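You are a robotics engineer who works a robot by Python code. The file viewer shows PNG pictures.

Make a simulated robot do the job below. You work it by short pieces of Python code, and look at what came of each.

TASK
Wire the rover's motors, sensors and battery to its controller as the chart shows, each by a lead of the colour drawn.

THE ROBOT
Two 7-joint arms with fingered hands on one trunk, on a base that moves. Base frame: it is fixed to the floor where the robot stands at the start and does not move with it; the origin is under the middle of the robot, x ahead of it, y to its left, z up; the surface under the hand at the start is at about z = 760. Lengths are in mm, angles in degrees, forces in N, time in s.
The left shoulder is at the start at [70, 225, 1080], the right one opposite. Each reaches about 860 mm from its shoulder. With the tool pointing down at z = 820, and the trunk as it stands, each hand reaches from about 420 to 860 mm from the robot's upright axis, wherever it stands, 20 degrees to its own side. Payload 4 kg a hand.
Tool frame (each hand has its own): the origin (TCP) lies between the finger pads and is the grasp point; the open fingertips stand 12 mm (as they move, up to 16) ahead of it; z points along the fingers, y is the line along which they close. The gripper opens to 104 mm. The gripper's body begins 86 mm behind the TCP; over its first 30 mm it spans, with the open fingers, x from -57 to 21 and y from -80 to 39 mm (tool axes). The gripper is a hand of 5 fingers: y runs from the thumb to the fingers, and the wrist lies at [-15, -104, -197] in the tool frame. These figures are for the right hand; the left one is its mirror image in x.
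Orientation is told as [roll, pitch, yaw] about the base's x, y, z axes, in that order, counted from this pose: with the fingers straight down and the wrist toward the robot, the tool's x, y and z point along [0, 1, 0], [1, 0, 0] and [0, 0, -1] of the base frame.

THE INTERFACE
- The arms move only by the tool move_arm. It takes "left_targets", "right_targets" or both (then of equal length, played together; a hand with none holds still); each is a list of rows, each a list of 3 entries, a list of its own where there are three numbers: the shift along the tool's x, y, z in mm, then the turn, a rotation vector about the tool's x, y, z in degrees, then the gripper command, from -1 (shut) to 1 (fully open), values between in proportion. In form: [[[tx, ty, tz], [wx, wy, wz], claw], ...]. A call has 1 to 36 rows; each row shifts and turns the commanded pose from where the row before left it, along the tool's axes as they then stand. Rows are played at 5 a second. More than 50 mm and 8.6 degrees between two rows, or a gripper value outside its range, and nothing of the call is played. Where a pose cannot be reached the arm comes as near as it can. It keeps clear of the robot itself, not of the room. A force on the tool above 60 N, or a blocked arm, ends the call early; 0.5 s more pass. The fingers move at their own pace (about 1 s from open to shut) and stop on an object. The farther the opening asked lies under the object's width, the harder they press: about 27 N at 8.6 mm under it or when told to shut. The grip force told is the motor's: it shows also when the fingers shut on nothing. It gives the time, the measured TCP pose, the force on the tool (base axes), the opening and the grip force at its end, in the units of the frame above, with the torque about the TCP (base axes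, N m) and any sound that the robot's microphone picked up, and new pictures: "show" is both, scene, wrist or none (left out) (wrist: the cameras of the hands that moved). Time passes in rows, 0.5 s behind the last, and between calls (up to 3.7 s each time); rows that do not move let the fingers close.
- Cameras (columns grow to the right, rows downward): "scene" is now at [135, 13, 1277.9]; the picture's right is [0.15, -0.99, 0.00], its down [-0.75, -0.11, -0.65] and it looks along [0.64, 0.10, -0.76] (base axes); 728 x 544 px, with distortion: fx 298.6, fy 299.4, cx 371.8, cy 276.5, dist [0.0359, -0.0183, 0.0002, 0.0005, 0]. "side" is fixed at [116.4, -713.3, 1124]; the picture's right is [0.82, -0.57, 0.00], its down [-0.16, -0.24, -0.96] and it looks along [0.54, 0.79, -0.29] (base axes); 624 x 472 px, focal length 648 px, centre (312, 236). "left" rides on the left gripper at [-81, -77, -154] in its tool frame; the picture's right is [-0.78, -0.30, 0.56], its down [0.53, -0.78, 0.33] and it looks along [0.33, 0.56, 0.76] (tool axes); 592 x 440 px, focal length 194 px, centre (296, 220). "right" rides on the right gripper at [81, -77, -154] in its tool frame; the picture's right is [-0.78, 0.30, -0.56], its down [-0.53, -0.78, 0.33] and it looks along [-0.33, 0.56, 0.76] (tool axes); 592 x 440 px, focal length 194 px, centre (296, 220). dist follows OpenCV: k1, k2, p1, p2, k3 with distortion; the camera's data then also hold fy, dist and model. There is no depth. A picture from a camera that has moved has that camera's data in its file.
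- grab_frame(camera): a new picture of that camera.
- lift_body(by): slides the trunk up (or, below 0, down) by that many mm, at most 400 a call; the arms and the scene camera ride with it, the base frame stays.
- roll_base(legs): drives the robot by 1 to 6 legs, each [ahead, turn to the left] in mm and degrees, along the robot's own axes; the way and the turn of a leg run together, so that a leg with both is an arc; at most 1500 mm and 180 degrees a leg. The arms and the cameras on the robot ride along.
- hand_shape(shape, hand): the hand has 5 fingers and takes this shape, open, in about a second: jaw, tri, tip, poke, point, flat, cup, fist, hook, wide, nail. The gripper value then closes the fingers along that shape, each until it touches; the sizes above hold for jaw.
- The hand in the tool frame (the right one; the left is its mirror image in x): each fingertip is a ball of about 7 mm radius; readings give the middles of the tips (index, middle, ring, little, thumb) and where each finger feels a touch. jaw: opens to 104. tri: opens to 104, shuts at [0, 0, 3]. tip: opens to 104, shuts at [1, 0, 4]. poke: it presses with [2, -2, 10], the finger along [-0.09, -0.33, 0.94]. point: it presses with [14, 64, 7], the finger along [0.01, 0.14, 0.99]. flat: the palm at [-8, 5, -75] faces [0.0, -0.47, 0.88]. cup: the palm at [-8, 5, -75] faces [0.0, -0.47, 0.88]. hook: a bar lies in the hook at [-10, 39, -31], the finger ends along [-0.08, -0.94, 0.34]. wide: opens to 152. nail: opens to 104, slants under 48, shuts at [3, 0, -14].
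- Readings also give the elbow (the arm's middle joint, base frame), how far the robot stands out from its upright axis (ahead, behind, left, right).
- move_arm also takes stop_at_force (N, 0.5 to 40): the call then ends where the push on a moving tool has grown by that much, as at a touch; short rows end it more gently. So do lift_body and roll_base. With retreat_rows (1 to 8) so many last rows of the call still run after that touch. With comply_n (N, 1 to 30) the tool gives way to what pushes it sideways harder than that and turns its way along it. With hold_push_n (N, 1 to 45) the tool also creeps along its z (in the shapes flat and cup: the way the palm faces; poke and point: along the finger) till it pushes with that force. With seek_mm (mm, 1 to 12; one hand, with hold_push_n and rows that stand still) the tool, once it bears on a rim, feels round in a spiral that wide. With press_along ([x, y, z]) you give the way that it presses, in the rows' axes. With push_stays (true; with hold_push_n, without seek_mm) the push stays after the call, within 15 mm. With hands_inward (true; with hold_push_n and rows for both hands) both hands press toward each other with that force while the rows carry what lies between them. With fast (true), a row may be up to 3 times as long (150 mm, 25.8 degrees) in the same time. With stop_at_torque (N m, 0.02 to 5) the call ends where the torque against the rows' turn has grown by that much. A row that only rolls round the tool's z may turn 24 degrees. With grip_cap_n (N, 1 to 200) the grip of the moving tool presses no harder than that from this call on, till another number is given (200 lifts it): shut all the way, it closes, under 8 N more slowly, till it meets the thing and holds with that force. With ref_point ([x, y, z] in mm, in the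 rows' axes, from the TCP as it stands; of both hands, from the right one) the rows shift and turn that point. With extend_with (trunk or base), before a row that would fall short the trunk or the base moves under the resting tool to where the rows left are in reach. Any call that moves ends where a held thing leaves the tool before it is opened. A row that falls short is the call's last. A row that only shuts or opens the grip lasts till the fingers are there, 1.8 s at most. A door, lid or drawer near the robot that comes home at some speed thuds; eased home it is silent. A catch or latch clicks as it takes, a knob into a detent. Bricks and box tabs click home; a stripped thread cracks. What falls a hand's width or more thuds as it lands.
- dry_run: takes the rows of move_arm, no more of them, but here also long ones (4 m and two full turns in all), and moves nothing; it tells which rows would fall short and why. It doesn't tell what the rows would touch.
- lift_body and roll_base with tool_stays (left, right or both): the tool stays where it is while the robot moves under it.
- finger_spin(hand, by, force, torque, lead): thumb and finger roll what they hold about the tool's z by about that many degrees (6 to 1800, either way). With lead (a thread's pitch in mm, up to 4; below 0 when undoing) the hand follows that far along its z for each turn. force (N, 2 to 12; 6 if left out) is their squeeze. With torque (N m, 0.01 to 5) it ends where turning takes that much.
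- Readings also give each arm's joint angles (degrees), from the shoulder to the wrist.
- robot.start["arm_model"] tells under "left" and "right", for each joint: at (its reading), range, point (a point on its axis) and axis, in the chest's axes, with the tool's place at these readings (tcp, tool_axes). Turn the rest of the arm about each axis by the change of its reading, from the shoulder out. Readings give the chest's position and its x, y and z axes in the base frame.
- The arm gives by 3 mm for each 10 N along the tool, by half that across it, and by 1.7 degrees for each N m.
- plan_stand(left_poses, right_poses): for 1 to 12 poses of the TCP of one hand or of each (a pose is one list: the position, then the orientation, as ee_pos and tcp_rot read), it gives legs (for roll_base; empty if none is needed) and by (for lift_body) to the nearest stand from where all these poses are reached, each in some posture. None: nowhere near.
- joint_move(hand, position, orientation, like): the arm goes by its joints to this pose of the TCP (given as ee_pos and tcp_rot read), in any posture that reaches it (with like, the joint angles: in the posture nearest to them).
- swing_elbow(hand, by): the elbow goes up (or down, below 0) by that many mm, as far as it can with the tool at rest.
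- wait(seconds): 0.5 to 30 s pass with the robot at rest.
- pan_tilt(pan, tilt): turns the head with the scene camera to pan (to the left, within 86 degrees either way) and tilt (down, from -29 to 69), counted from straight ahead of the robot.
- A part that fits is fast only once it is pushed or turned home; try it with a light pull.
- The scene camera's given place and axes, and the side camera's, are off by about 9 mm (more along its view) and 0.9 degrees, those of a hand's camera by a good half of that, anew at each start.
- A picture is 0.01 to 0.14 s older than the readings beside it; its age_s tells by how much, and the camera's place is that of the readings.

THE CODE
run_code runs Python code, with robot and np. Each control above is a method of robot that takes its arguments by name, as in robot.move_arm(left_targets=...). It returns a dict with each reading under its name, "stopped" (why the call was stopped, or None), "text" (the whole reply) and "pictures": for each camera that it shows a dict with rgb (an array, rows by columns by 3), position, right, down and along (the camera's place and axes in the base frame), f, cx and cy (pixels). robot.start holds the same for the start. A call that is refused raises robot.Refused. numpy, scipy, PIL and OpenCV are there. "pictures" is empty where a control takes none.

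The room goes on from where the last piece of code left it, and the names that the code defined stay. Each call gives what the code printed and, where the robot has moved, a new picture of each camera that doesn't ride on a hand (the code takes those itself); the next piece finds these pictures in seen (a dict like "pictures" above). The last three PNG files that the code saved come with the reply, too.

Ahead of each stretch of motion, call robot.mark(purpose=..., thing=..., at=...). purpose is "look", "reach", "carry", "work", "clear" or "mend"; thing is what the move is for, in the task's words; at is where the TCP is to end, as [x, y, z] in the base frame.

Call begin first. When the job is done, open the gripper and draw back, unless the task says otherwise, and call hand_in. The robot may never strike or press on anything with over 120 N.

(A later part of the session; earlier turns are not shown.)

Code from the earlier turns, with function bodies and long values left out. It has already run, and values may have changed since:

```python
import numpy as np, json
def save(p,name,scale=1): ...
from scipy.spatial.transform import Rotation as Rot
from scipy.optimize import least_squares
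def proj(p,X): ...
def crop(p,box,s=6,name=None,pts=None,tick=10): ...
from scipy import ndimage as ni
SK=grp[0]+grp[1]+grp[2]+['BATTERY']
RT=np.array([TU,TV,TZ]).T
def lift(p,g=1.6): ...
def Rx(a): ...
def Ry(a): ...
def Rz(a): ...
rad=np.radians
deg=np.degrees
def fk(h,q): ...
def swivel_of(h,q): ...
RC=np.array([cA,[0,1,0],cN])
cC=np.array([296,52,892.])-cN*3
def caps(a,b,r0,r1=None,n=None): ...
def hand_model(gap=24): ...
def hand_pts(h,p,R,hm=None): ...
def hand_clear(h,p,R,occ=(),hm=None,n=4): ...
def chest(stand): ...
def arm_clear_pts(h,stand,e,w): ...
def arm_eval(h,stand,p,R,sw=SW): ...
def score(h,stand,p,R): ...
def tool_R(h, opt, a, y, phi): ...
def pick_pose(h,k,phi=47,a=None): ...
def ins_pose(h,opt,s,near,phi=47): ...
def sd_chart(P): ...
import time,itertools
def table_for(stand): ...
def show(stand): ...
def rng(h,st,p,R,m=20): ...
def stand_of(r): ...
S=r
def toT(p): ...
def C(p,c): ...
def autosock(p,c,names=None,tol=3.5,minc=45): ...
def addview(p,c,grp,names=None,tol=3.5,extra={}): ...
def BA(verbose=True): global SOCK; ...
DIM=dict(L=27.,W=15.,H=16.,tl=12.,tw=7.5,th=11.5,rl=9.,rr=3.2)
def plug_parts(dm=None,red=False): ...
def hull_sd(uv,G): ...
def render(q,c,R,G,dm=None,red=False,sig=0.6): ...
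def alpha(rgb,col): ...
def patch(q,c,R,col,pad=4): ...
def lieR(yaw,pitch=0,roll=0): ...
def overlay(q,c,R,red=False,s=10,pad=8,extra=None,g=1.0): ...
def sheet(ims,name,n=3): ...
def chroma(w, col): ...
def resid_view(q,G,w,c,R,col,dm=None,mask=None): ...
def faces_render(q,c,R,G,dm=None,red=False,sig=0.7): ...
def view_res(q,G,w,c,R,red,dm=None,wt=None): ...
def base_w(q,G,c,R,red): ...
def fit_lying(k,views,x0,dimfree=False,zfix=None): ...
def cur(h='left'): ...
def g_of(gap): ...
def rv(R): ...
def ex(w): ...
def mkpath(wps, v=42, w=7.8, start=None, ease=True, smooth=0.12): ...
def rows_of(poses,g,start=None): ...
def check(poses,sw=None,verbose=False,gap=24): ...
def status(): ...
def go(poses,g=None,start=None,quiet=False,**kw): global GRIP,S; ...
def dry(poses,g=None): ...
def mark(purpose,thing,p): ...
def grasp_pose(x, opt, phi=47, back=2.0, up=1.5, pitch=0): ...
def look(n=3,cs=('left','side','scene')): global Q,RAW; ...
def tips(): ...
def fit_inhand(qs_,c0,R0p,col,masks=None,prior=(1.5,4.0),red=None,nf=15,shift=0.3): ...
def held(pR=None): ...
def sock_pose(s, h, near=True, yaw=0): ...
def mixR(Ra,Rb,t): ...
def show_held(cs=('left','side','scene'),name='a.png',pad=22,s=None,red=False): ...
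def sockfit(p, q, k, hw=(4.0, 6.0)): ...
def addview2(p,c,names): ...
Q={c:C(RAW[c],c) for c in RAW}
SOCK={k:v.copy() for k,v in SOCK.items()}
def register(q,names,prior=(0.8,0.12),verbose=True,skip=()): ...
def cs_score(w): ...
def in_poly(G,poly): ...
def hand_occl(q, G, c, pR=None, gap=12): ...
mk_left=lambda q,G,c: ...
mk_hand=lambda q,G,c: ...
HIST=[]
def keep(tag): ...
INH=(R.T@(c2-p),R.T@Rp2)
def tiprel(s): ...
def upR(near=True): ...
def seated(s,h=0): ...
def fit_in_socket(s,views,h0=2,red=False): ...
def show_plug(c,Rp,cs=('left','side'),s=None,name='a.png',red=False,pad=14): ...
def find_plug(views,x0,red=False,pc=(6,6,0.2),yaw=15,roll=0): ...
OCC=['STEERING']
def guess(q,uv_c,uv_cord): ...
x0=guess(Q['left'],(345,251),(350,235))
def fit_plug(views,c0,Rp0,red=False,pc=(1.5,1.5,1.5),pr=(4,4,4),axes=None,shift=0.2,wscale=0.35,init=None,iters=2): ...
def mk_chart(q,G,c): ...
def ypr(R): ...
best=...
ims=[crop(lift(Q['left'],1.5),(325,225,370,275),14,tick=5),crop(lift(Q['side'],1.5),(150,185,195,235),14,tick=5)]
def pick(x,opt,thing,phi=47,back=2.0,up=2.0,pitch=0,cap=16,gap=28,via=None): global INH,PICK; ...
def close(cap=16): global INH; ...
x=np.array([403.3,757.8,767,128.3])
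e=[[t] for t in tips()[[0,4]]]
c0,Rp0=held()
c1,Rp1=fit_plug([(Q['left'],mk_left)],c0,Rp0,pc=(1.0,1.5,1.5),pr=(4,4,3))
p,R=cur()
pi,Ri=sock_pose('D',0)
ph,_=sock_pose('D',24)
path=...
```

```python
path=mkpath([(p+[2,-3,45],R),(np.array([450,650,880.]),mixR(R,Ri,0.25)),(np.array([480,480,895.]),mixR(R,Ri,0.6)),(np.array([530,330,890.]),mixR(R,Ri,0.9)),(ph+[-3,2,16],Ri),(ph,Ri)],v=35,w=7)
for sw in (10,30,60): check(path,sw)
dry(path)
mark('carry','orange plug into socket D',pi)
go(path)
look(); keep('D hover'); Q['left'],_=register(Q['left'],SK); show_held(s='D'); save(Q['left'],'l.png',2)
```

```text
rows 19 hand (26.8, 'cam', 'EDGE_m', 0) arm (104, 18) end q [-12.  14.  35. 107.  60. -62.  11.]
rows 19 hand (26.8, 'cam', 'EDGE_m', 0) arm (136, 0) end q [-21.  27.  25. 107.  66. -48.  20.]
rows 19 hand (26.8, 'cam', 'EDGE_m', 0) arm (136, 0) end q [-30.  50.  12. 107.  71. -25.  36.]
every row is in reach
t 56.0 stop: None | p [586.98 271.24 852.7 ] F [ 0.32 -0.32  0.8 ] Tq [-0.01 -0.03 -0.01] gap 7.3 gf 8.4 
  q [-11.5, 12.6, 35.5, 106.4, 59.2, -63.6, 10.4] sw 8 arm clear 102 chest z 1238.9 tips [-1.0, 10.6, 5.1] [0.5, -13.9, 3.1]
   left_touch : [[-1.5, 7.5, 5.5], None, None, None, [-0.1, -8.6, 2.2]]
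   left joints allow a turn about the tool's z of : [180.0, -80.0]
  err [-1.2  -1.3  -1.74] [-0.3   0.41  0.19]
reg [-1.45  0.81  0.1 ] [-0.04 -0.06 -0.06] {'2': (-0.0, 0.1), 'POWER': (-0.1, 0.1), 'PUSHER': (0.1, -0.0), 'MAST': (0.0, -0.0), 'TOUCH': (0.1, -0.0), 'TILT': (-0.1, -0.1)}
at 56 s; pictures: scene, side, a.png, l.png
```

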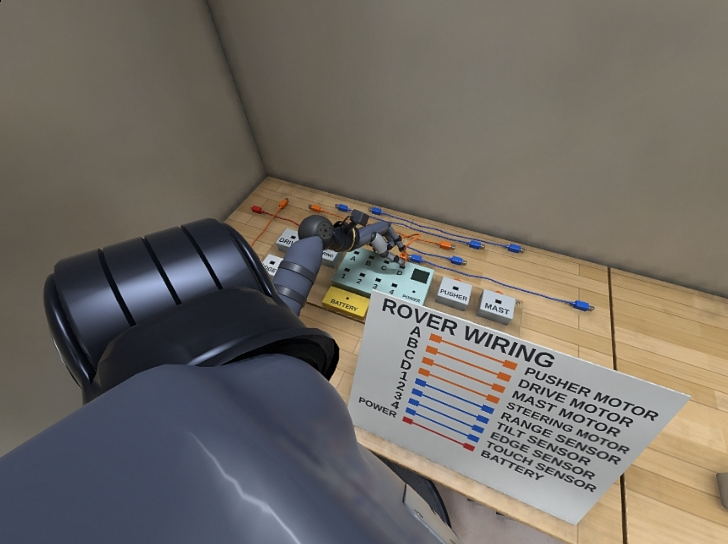

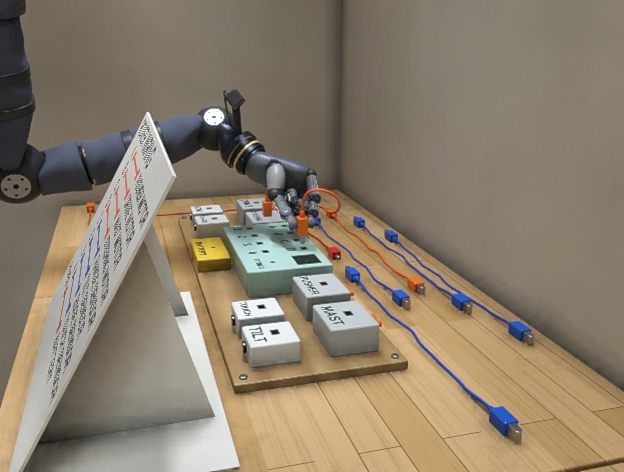

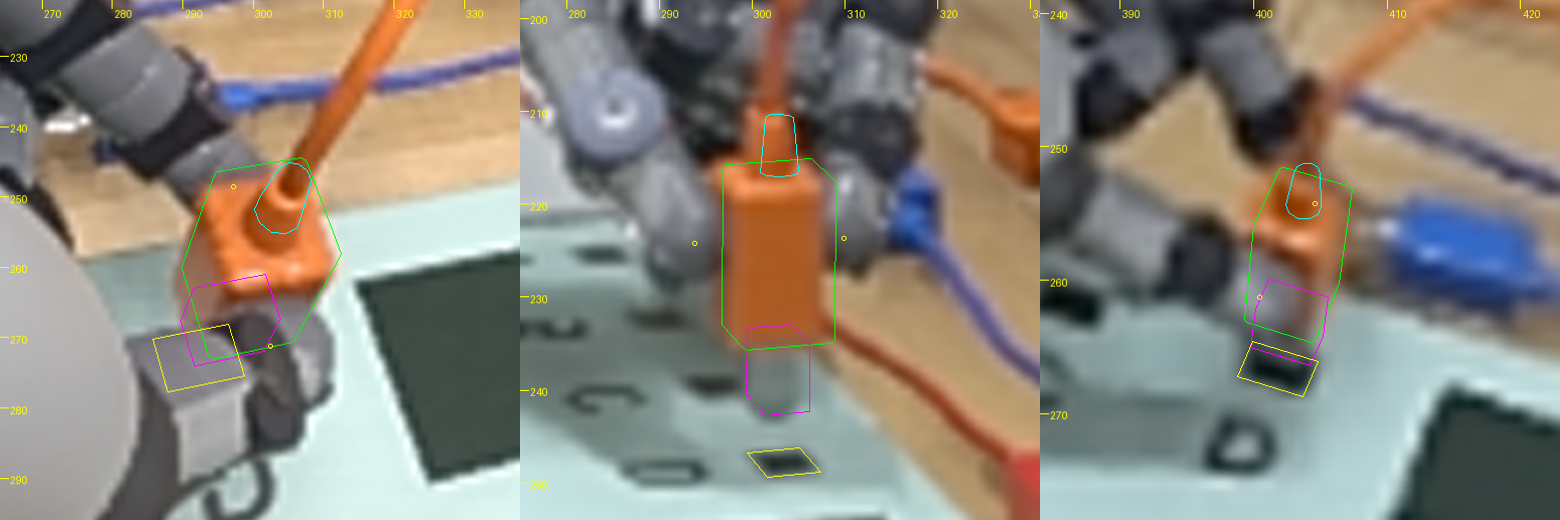

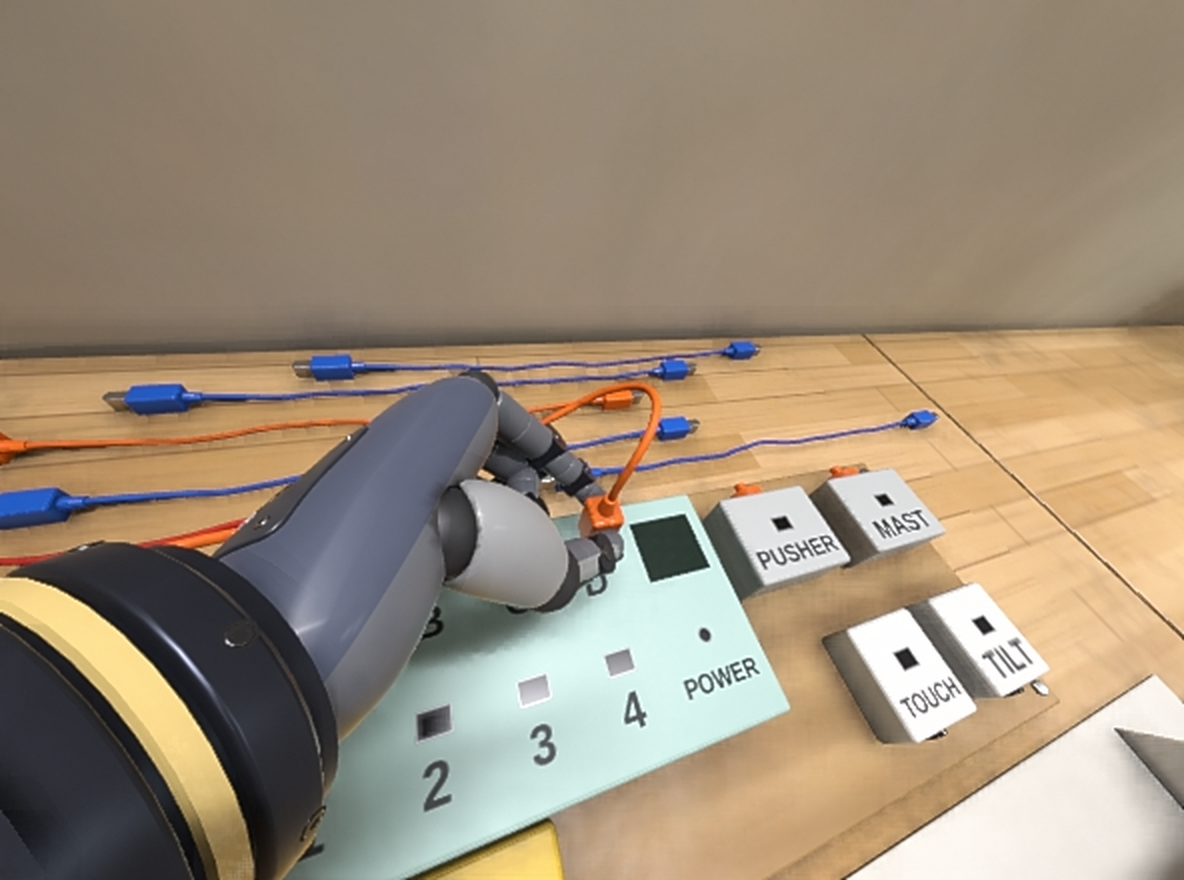

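```python
THUMB=np.array([[284,270.5],[292,268],[296,265.5],[300,264],[305,263],[309,264],[311.5,268],[312,290],[270,290],[281,268.5],[277.5,258],[274,250],[250,250],[250,290]],float)
def measure_held(s,cs=('left','side','scene'),red=False,pc=(1.5,1.2,1.5),pr=(3,5,3),sk=(),upd=True):
    global INH
    Q['side']=register(C(RAW['side'],'side'),SK,prior=(0.5,0.03),verbose=False,skip=[s]+list(sk))[0]
    if 'scene' in cs: Q['scene']=register(C(RAW['scene'],'scene'),SK,prior=(1.0,0.1),verbose=False,skip=[s]+list(sk))[0]
    Q['left']=register(C(RAW['left'],'left'),SK,skip=[s]+list(sk))[0]
    c0,Rp0=held(); mk={'left':mk_left,'side':lambda q,G,c:mk_hand(q,G,c)|mk_chart(q,G,c),'scene':mk_hand}
    c1,Rp1=fit_plug([(Q[k],mk[k]) for k in cs],c0,Rp0,red,pc=pc,pr=pr)
    p,R=cur(); print('shift',c1-c0,'turn',deg(rv(Rp1@Rp0.T)),'tip-sock',c1+Rp1[:,0]*(DIM['L']/2+DIM['tl'])-SOCK[s],'in hand',R.T@(c1-p))
    if upd: INH=(R.T@(c1-p),R.T@Rp1)
    e=[SOCK[s]+np.array([[4,6,0],[4,-6,0],[-4,-6,0],[-4,6,0],[4,6,0]])]
    sheet([overlay(Q[k],c1,Rp1,red,pad=14 if k=='left' else 9,extra=e,g=1.2) for k in cs],'a.png')
INH0=INH
measure_held('D')
```

```text
reg [-1.45  0.81  0.1 ] [-0.04 -0.06 -0.06] {'2': (-0.0, 0.1), 'POWER': (-0.1, 0.1), 'PUSHER': (0.1, -0.0), 'MAST': (0.0, -0.0), 'TOUCH': (0.1, -0.0), 'TILT': (-0.1, -0.1)}
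shift [-0.76  1.17  0.13] turn [-0.03 -1.31 -2.89] tip-sock [-1.58 -0.31 10.93] in hand [ 0.76 -1.35  5.65]
at 56 s; pictures: a.png
```

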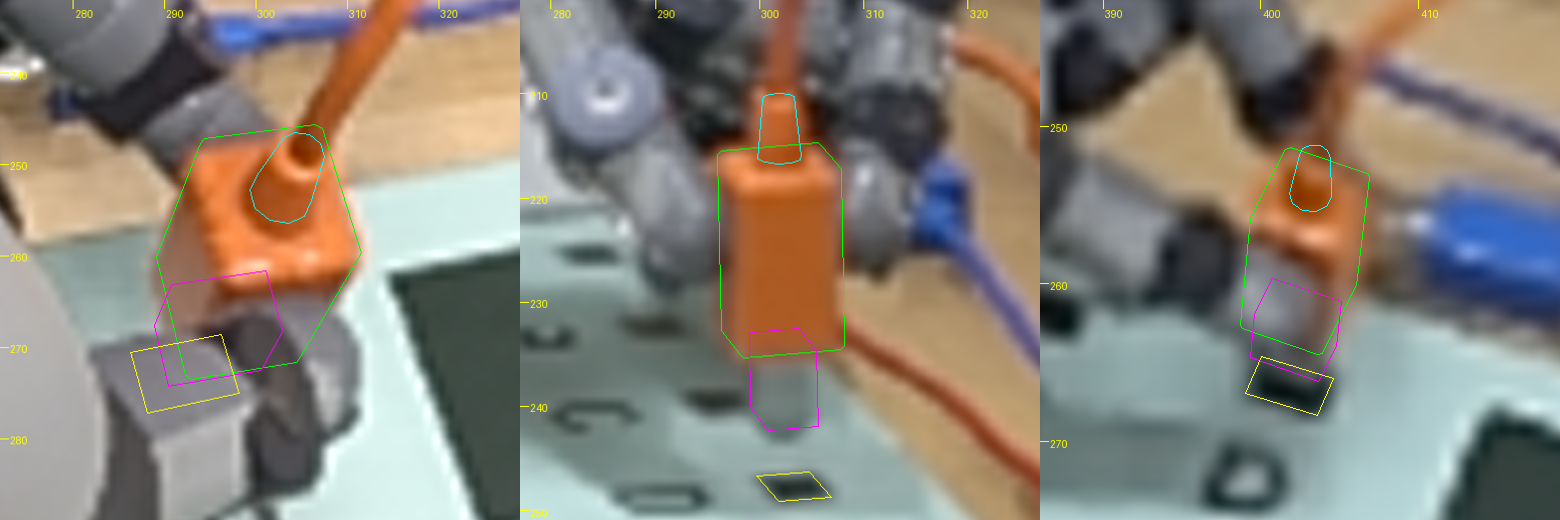

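```python
INH=(INH[0],mixR(INH0[1],INH[1],0.5))
def enter(s,thing,near=True,yaw=0,tl=None):
    mark('work',thing,sock_pose(s,0,near,yaw)[0])
    go(mkpath([sock_pose(s,(tl or DIM['tl'])+3,near,yaw)],v=5,w=2,ease=False),quiet=True); t0=tiprel(s); print('before',t0,S['stopped'])
    if S['stopped']: status(); return
    pe,Re=sock_pose(s,2,near,yaw); p,R=cur(); e=np.r_[t0[:2],0]
    n=7; go([(p-e*min((i+1)/1.5,1)*0.8+np.array([0,0,pe[2]-p[2]])*(i+1)/n,R) for i in range(n)],stop_at_force=4)
    print('tip',tiprel(s))
enter('D','orange plug into socket D')
```

```text
before [1.19 0.61 3.99] None
t 58.5 stop: stopped in row 6 (left hand): the force on the tool changed by as much as was asked; the commanded pose now lies on the row's line, as far along as the tool got | p [589.1  272.16 838.7 ] F [ 0.38  0.44 -0.6 ] Tq [0.01 0.01 0.04] gap 7.8 gf 14.5 
  q [-13.3, 14.4, 32.8, 104.5, 59.7, -59.0, 11.1] sw 12 arm clear 106 chest z 1239.0 tips [-1.8, 10.6, 4.0] [0.5, -13.9, 3.1]
   left_touch : [[-1.2, 7.3, 3.3], None, None, None, [-0.4, -9.5, 2.9]]
   left joints allow a turn about the tool's z of : [170.0, -150.0]
   stopped in row 6 (left hand) : the force on the tool changed by as much as was asked; the commanded pose now lies on the row's line, as far along as the tool got
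  err [0.   0.8  6.41] [0.1 0.  0.2]
tip [ 0.25  0.97 -3.12]
at 59 s; pictures: scene, side
```

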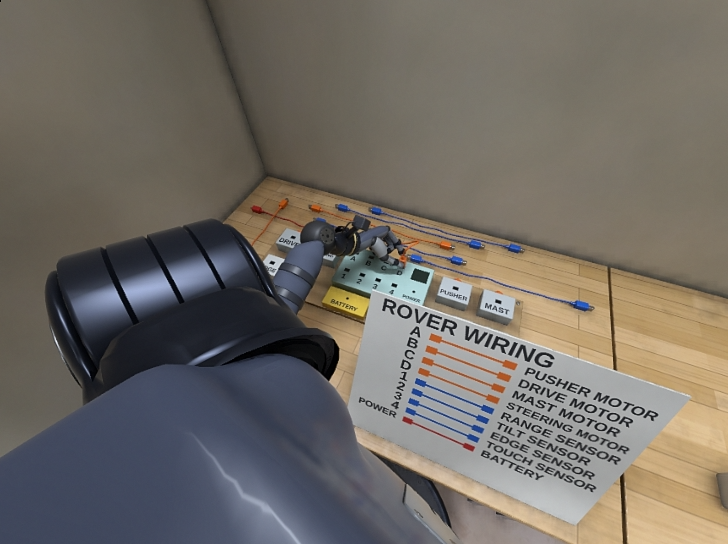

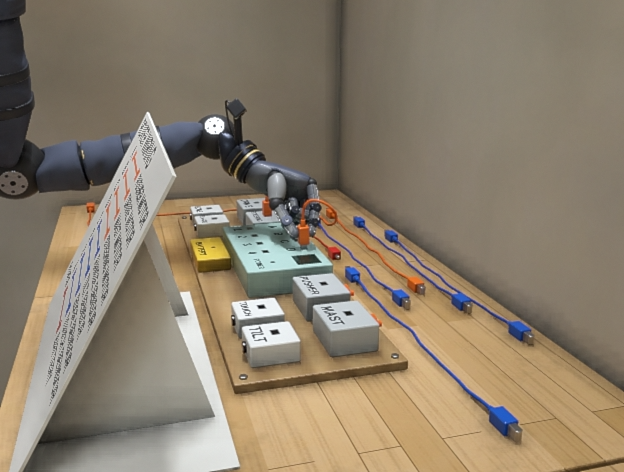

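```python
look(); keep('D touch'); measure_held('D',upd=False,pr=(3,8,3))
sheet([crop(lift(Q['side'],1.3),(280,215,325,260),12,tick=5),crop(lift(Q['scene'],1.3),(385,245,420,280),15.43,tick=5)],'b.png')
```

```text
reg [-0.33  0.69  0.93] [ 0.02 -0.05 -0.01] {'2': (-0.1, 0.0), 'POWER': (-0.0, 0.0), 'PUSHER': (0.2, -0.0), 'MAST': (0.0, 0.0), 'TOUCH': (0.1, -0.0), 'TILT': (-0.1, -0.0)}
shift [-0.88 -0.04 -0.07] turn [-1.34 -1.21 -0.92] tip-sock [-0.1   0.34 -3.18] in hand [ 0.8  -2.24  5.72]
at 59 s; pictures: a.png, b.png
```

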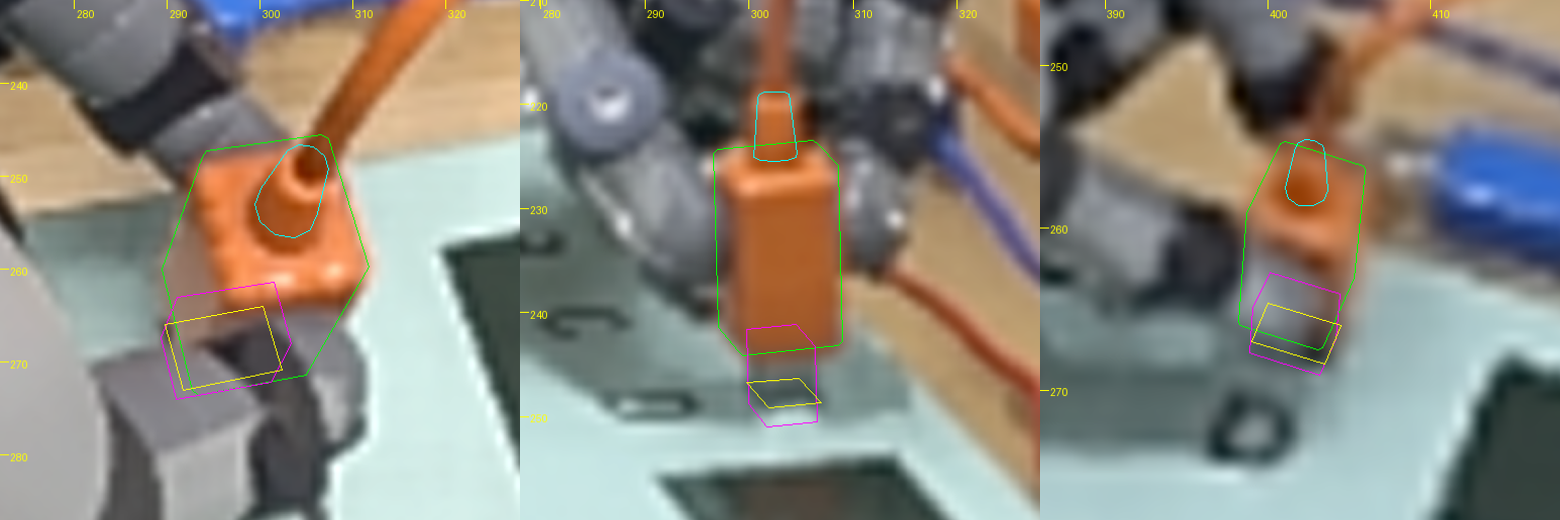

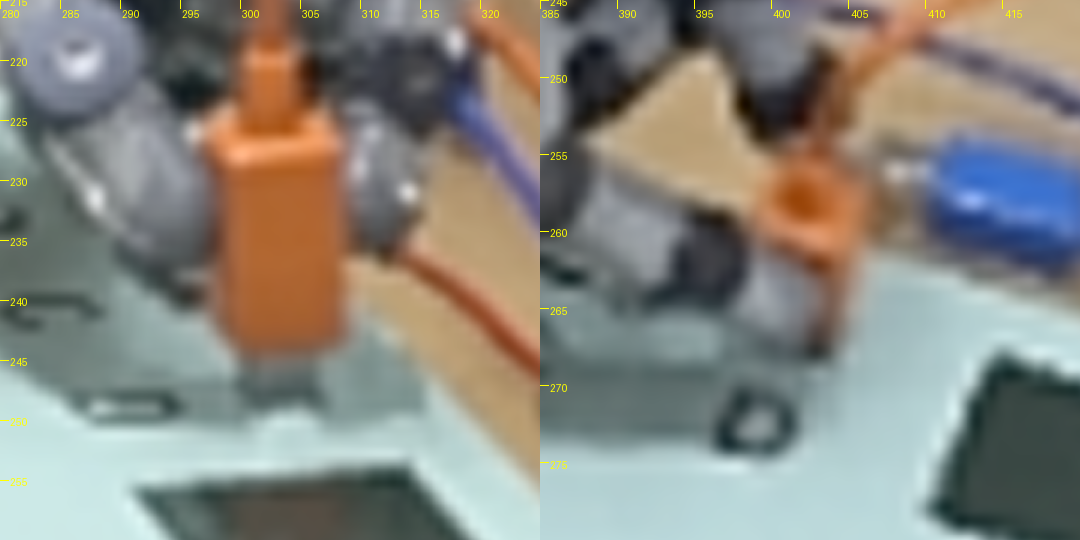

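```python
def press(s,extra=5.0,lat=3.0,F=15,cap=22,tl=None,dxy=(0,0)):
    p,R=cur(); rem=(tl or DIM['tl'])+tiprel(s)[2]; tot=rem+extra; hz=R[:,2]*[1,1,0]; hz/=np.linalg.norm(hz)
    n=int(np.ceil(tot/1.7)); ps=[]
    for i in range(n):
        d=tot*(i+1)/n; ps.append((p+[0,0,-d]+hz*lat*np.clip((d-max(rem-7,0))/7,0,1)+np.r_[dxy,0]*min(1,(i+1)/2),R))
    go(ps+[ps[-1]]*1,stop_at_force=F,grip_cap_n=cap); print('tip',tiprel(s),'heard',S.get('heard'))
press('D')
```

```text
t 60.5 stop: None | p [589.77 269.85 831.6 ] F [ 0.6   2.31 12.7 ] Tq [-0.06 -0.04  0.03] gap 6.5 gf 21.8 
  q [-13.1, 13.9, 32.4, 103.3, 60.1, -57.6, 9.7] sw 11 arm clear 107 chest z 1240.5 tips [-2.1, 11.5, 4.3] [-0.9, -12.7, 3.1]
   left_touch : [[-1.5, 7.9, 4.9], None, None, None, [-1.9, -8.4, 2.5]]
   left joints allow a turn about the tool's z of : [170.0, -90.0]
  err [0.62 0.69 6.28] [-0.49 -0.61  0.1 ]
tip [  1.24  -1.59 -10.2 ] heard None
at 61 s; pictures: scene, side
```

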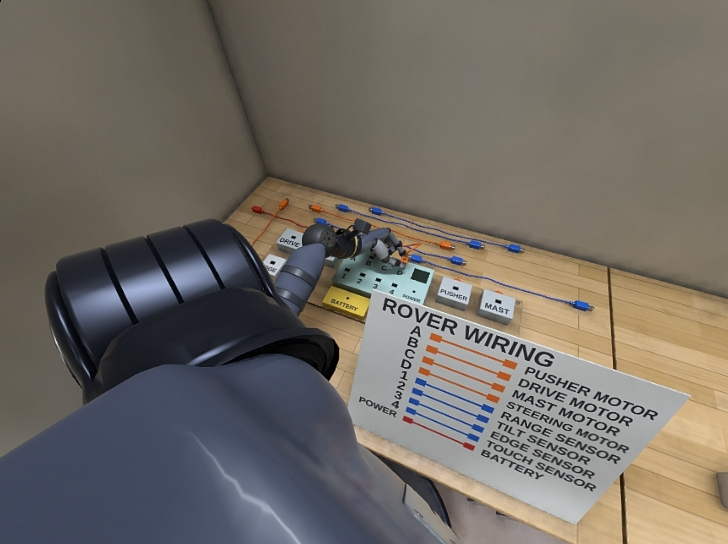

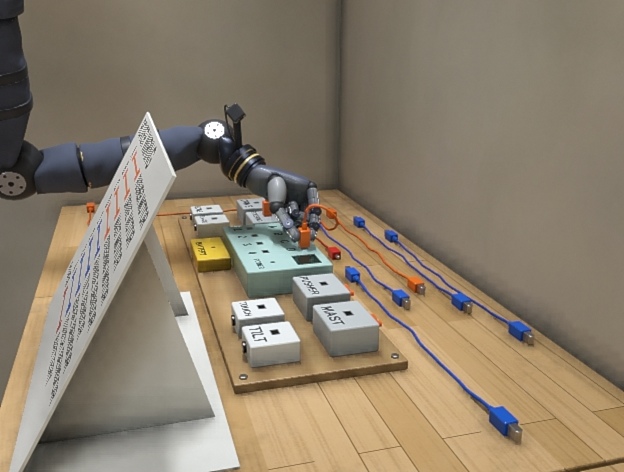

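```python
p,R=cur()
go([(p+np.array([-1.0,1.5,-2.5])*min((i+1)/3,1),R) for i in range(4)]); print(tiprel('D'))
look(); keep('D press'); measure_held('D',upd=False,pr=(3,8,3))
```

```text
t 61.4 stop: None | p [589.04 270.45 829.6 ] F [ 3.07  1.55 11.1 ] Tq [-0.02 -0.04  0.02] gap 6.2 gf 22.2 
  q [-13.3, 13.8, 32.4, 102.9, 60.5, -57.4, 9.1] sw 11 arm clear 107 chest z 1240.4 tips [-2.1, 11.5, 4.3] [-0.9, -12.7, 3.1]
   left_touch : [[-2.4, 7.5, 5.1], None, None, None, [-1.3, -8.1, 2.8]]
   left joints allow a turn about the tool's z of : [170.0, -90.0]
   heard : snap
  err [ 0.27 -0.9   0.5 ] [-0.   0.1 -0. ]
[  0.46  -1.   -12.2 ]
reg [-0.61  0.45  1.07] [ 0.   -0.07  0.02] {'2': (-0.2, 0.0), 'POWER': (0.1, -0.1), 'PUSHER': (0.2, -0.0), 'MAST': (0.0, 0.0), 'TOUCH': (0.1, 0.0), 'TILT': (-0.2, -0.0)}
shift [-0.45  0.29  1.92] turn [ 3.59  0.29 -0.11] tip-sock [ -0.11   0.89 -10.23] in hand [-0.44 -1.79  4.12]
at 61 s; pictures: scene, side, a.png
```

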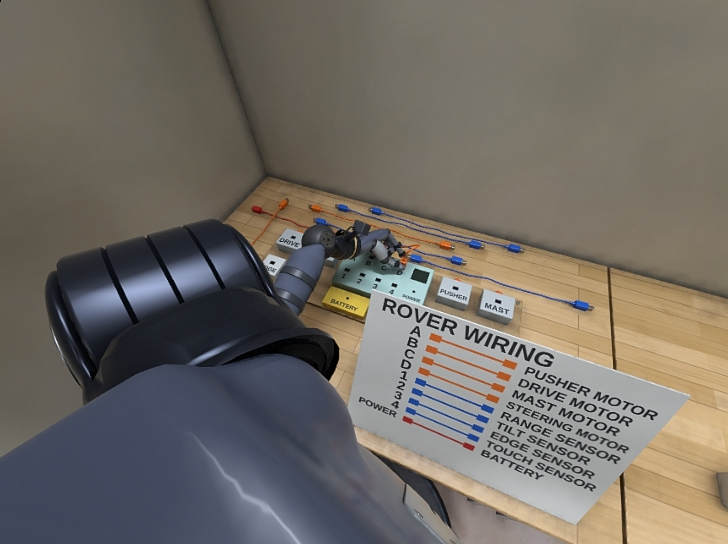

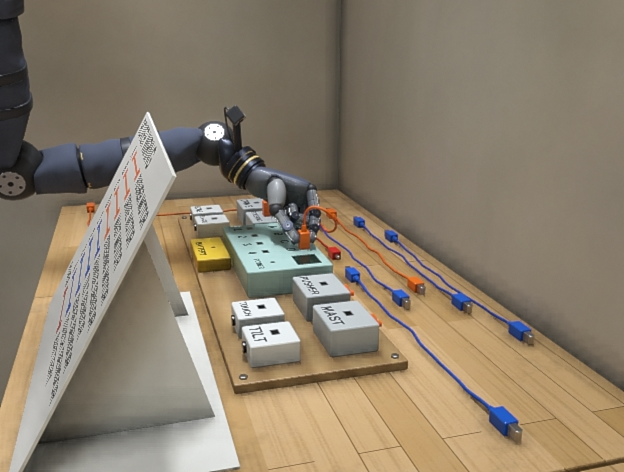

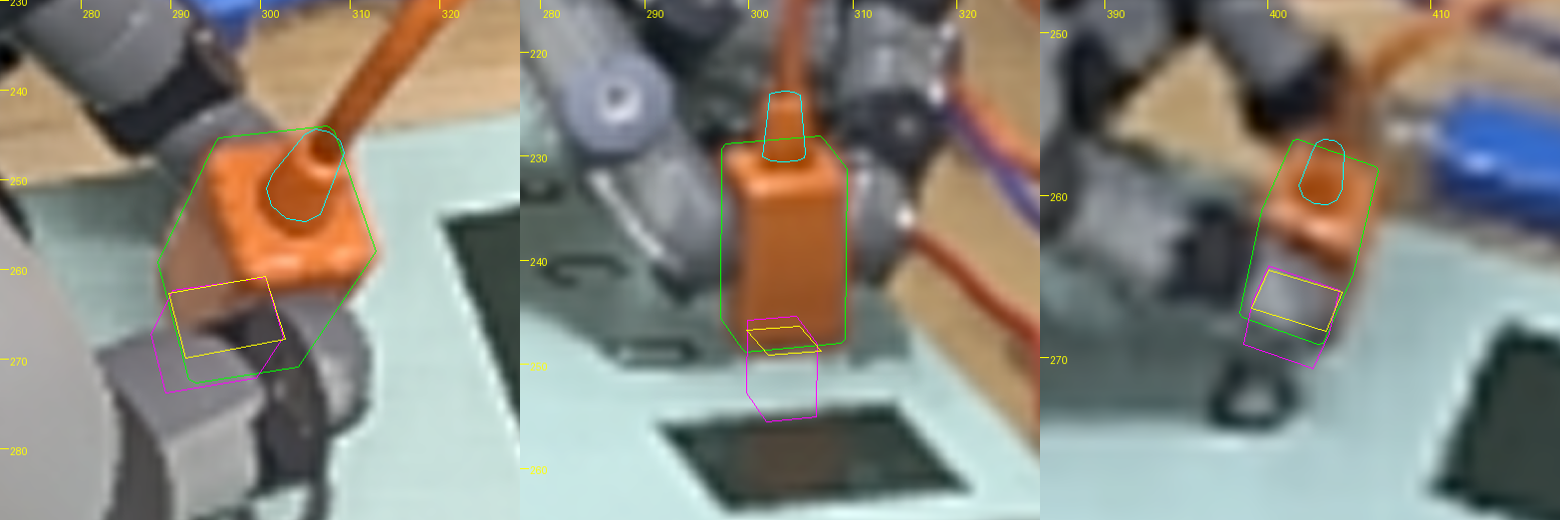

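```python
def tug(more=1.2,k=0.5,pull=3.0,lat=(0,0)):
    p,R=cur(); F=np.array(S['left_ft_force'])@RT
    up=k*(F[2]+pull); d=np.array([F[0]*0.25+lat[0],F[1]*0.25+lat[1],up])
    ps=([(p+[0,0,-more],R)] if more else [])+[(p+d*f,R) for f in (0.25,0.7,1,1,1)]
    go(ps); print('rose by',cur()[0][2]-p[2],'mean F',np.array(S['left_mean force'])@RT)
tug(lat=(0,1.5))
```

```text
t 63.1 stop: None | p [590.24 270.96 831.9 ] F [ 1.61 -1.36  2.1 ] Tq [-0.02 -0.02 -0.01] gap 6.0 gf 14.4 
  q [-13.2, 14.2, 32.4, 103.3, 60.1, -58.0, 9.9] sw 12 arm clear 107 chest z 1239.9 tips [-0.8, 10.9, 4.7] [0.5, -13.1, 3.5]
   left_mean force : [0.59, -0.83, 1.37]
   left_touch : [[0.6, 8.4, 5.6], None, None, None, [0.3, -8.3, 3.3]]
   right_mean force : [-0.14, 0.1, -0.05]
   left joints allow a turn about the tool's z of : [170.0, -90.0]
  err [ 0.43 -1.38 -4.75] [ 0.39  0.51 -0.1 ]
rose by 2.2999999999999545 mean F [ 0.82 -0.6   1.37]
at 63 s; pictures: scene, side
```

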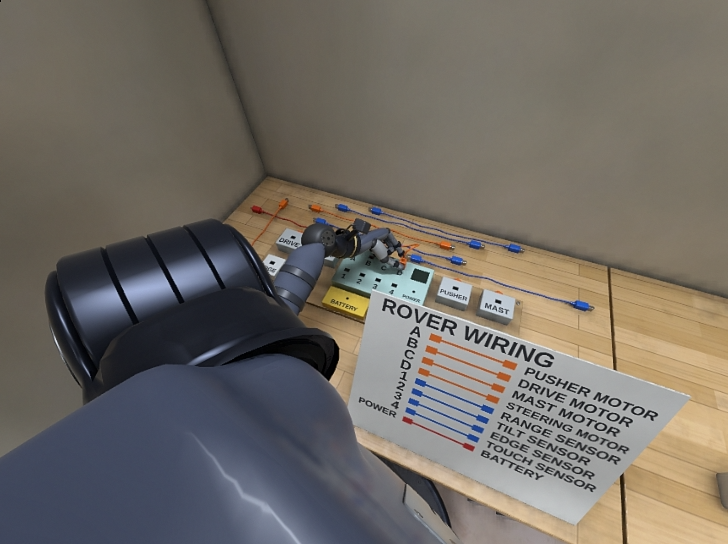

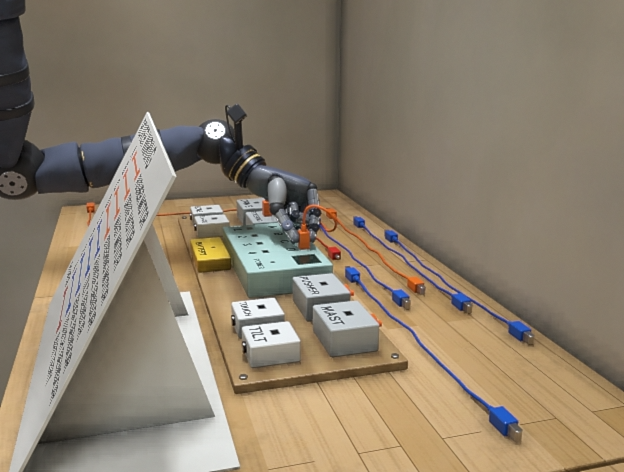

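```python
p,R=cur(); go([(p+[0,0,3.0],R)]*3)
def jac(q):
    s=1; qq=rad(np.asarray(q,float)); p,R,sh,e,w=fk('left',q)
    R1=Ry(-qq[0]);R2=R1@Rx(qq[1]);R3=R2@Rz(qq[2]);R4=R3@Ry(-qq[3]);R5=R4@Rz(qq[4]);R6=R5@Ry(-qq[5])
    ax=[np.array([0,-1,0.]),R1[:,0],R2[:,2],-R3[:,1],R4[:,2],-R5[:,1],R6[:,2]]; pt=[sh,sh,sh,e,w,w,w]
    return np.array([np.r_[np.cross(a,p-o)/1000,a] for a,o in zip(ax,pt)]).T,p,R
def simq(poses,q0,st,W=None,qpref=None,kp=0.0,sub=4,start=None):
    c,Rc=chest(st); q=np.array(q0,float); out=[]; Wi=np.diag(1/np.asarray(W if W is not None else np.ones(7)))
    _,p0,R0q=jac(q); prev=(c+Rc@p0,Rc@R0q)
    for p,R in poses:
        for j in range(sub):
            t=(j+1)/sub; pt=Rc.T@(prev[0]+(p-prev[0])*t-c); Rt=Rc.T@mixR(prev[1],R,t)
            for it in range(3):
                J,pc,Rq=jac(q); e=np.r_[(pt-pc)/1000,rv(Rt@Rq.T)]
                Jp=Wi@J.T@np.linalg.inv(J@Wi@J.T+1e-5*np.eye(6)); dq=Jp@e
                if it==0 and kp: dq=dq+(np.eye(7)-Jp@J)@(rad(qpref-q)*kp/sub)
                q=q+deg(dq)
        out.append(q.copy()); prev=(p,R)
    return np.array(out)
S0=[h for h in HIST if h[0]=='O2L closed'][0][1]; S1=[h for h in HIST if h[0]=='D hover'][0][1]
qs_=simq(path,S0['left_joint angles'],stand_of(S0)); print(qs_[-1],deg(swivel_of('left',qs_[-1])),S1['left_joint angles'])
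print([round(deg(swivel_of('left',q))) for q in qs_])
```

```text
t 64.2 stop: None | p [589.07 271.62 833.2 ] F [-0.16 -0.47 -3.5 ] Tq [-0.02  0.02  0.04] gap 4.3 gf 21.9 
  q [-13.2, 14.3, 32.4, 103.6, 59.9, -58.2, 10.4] sw 12 arm clear 107 chest z 1239.9 tips [-1.3, 10.2, 5.7] [0.2, -12.4, 2.9]
   left_mean force : [0.15, -0.64, -3.79]
   left_touch : [[-1.2, 7.2, 4.9], None, None, None, [1.0, -8.7, 3.6]]
   right_mean force : [-0.04, -0.24, -0.06]
   left joints allow a turn about the tool's z of : [170.0, -160.0]
  err [-1.17  0.66 -1.7 ] [-0.   0.2 -0.1]
[ -2.41   2.21  45.63 106.59  52.12 -75.88   1.45] -9.709869702813178 [-11.5, 12.6, 35.5, 106.4, 59.2, -63.6, 10.4]
[29, 30, 29, 28, 26, 24, 21, 19, 16, 14, 11, 8, 5, 2, -1, -4, -7, -9, -10]
at 64 s; pictures: scene, side
```

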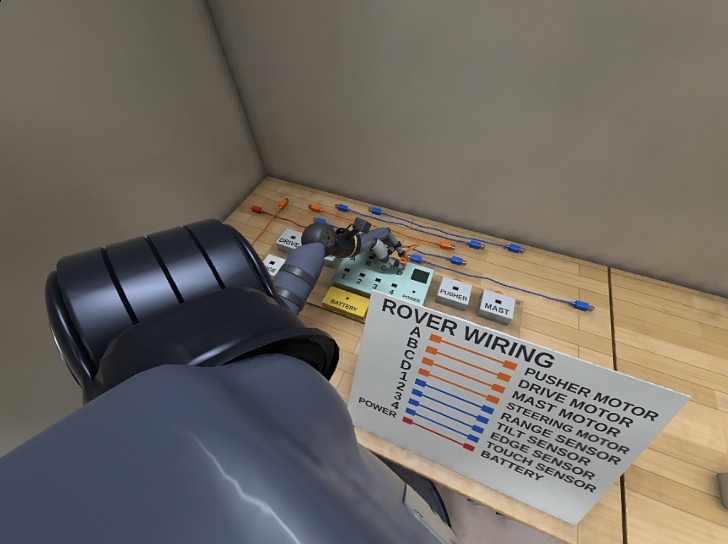

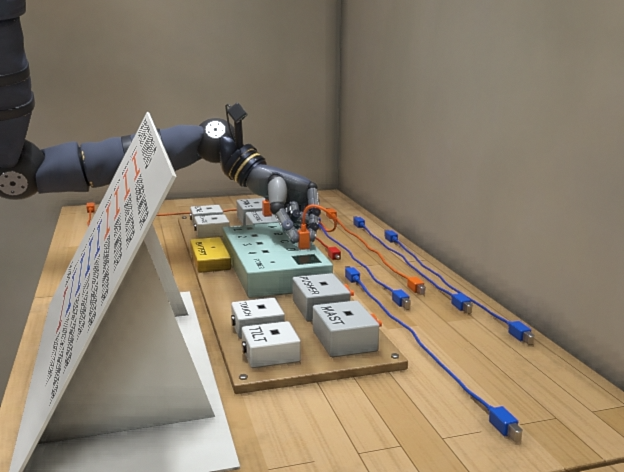

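```python
MOVES=[(S0,path,S1)]
_go=go
def go(poses,g=None,start=None,quiet=False,**kw):
    Sa=S; _go(poses,g,start,quiet,**kw)
    if not S['stopped']: MOVES.append((Sa,poses,S))
OCC=['STEERING','D']
p,R=cur(); end=np.array([575,300,945.])
mark('clear','orange plug in socket D',end)
path=[(p+[0,0,-1],R)]*2+mkpath([(p-R[:,2]*22+[0,0,4],R),(p-R[:,2]*42+[-8,0,25],R),(end,R)],v=30)
check(path); go(path,g_of(28))
look(); keep('after D'); save(Q['left'],'l.png',2); crop(Q['scene'],(230,170,530,350),4.5,'s.png',tick=20); crop(Q['side'],(170,130,450,350),5,'a.png',tick=20)
```

```text
rows 8 hand (2.3, 'tips', 'plugD', 0) arm (107, 1) end q [-13.  19.  42. 119.  62. -74.  23.]
t 67.2 stop: None | p [572.95 299.97 944.4 ] F [-0.41 -0.03 -0.3 ] Tq [-0.02  0.02 -0.01] gap 29.3 gf 0.0 
  q [-16.2, 21.9, 40.6, 119.1, 63.3, -70.1, 25.6] sw 17 arm clear 125 chest z 1239.9 tips [0.0, 22.4, 4.4] [0.3, -22.7, 3.5]
   left joints allow a turn about the tool's z of : [190.0, -140.0]
  err [-2.05 -0.03 -0.6 ] [ 0.  -0.1 -0. ]
at 67 s; pictures: scene, side, l.png, s.png, a.png
```

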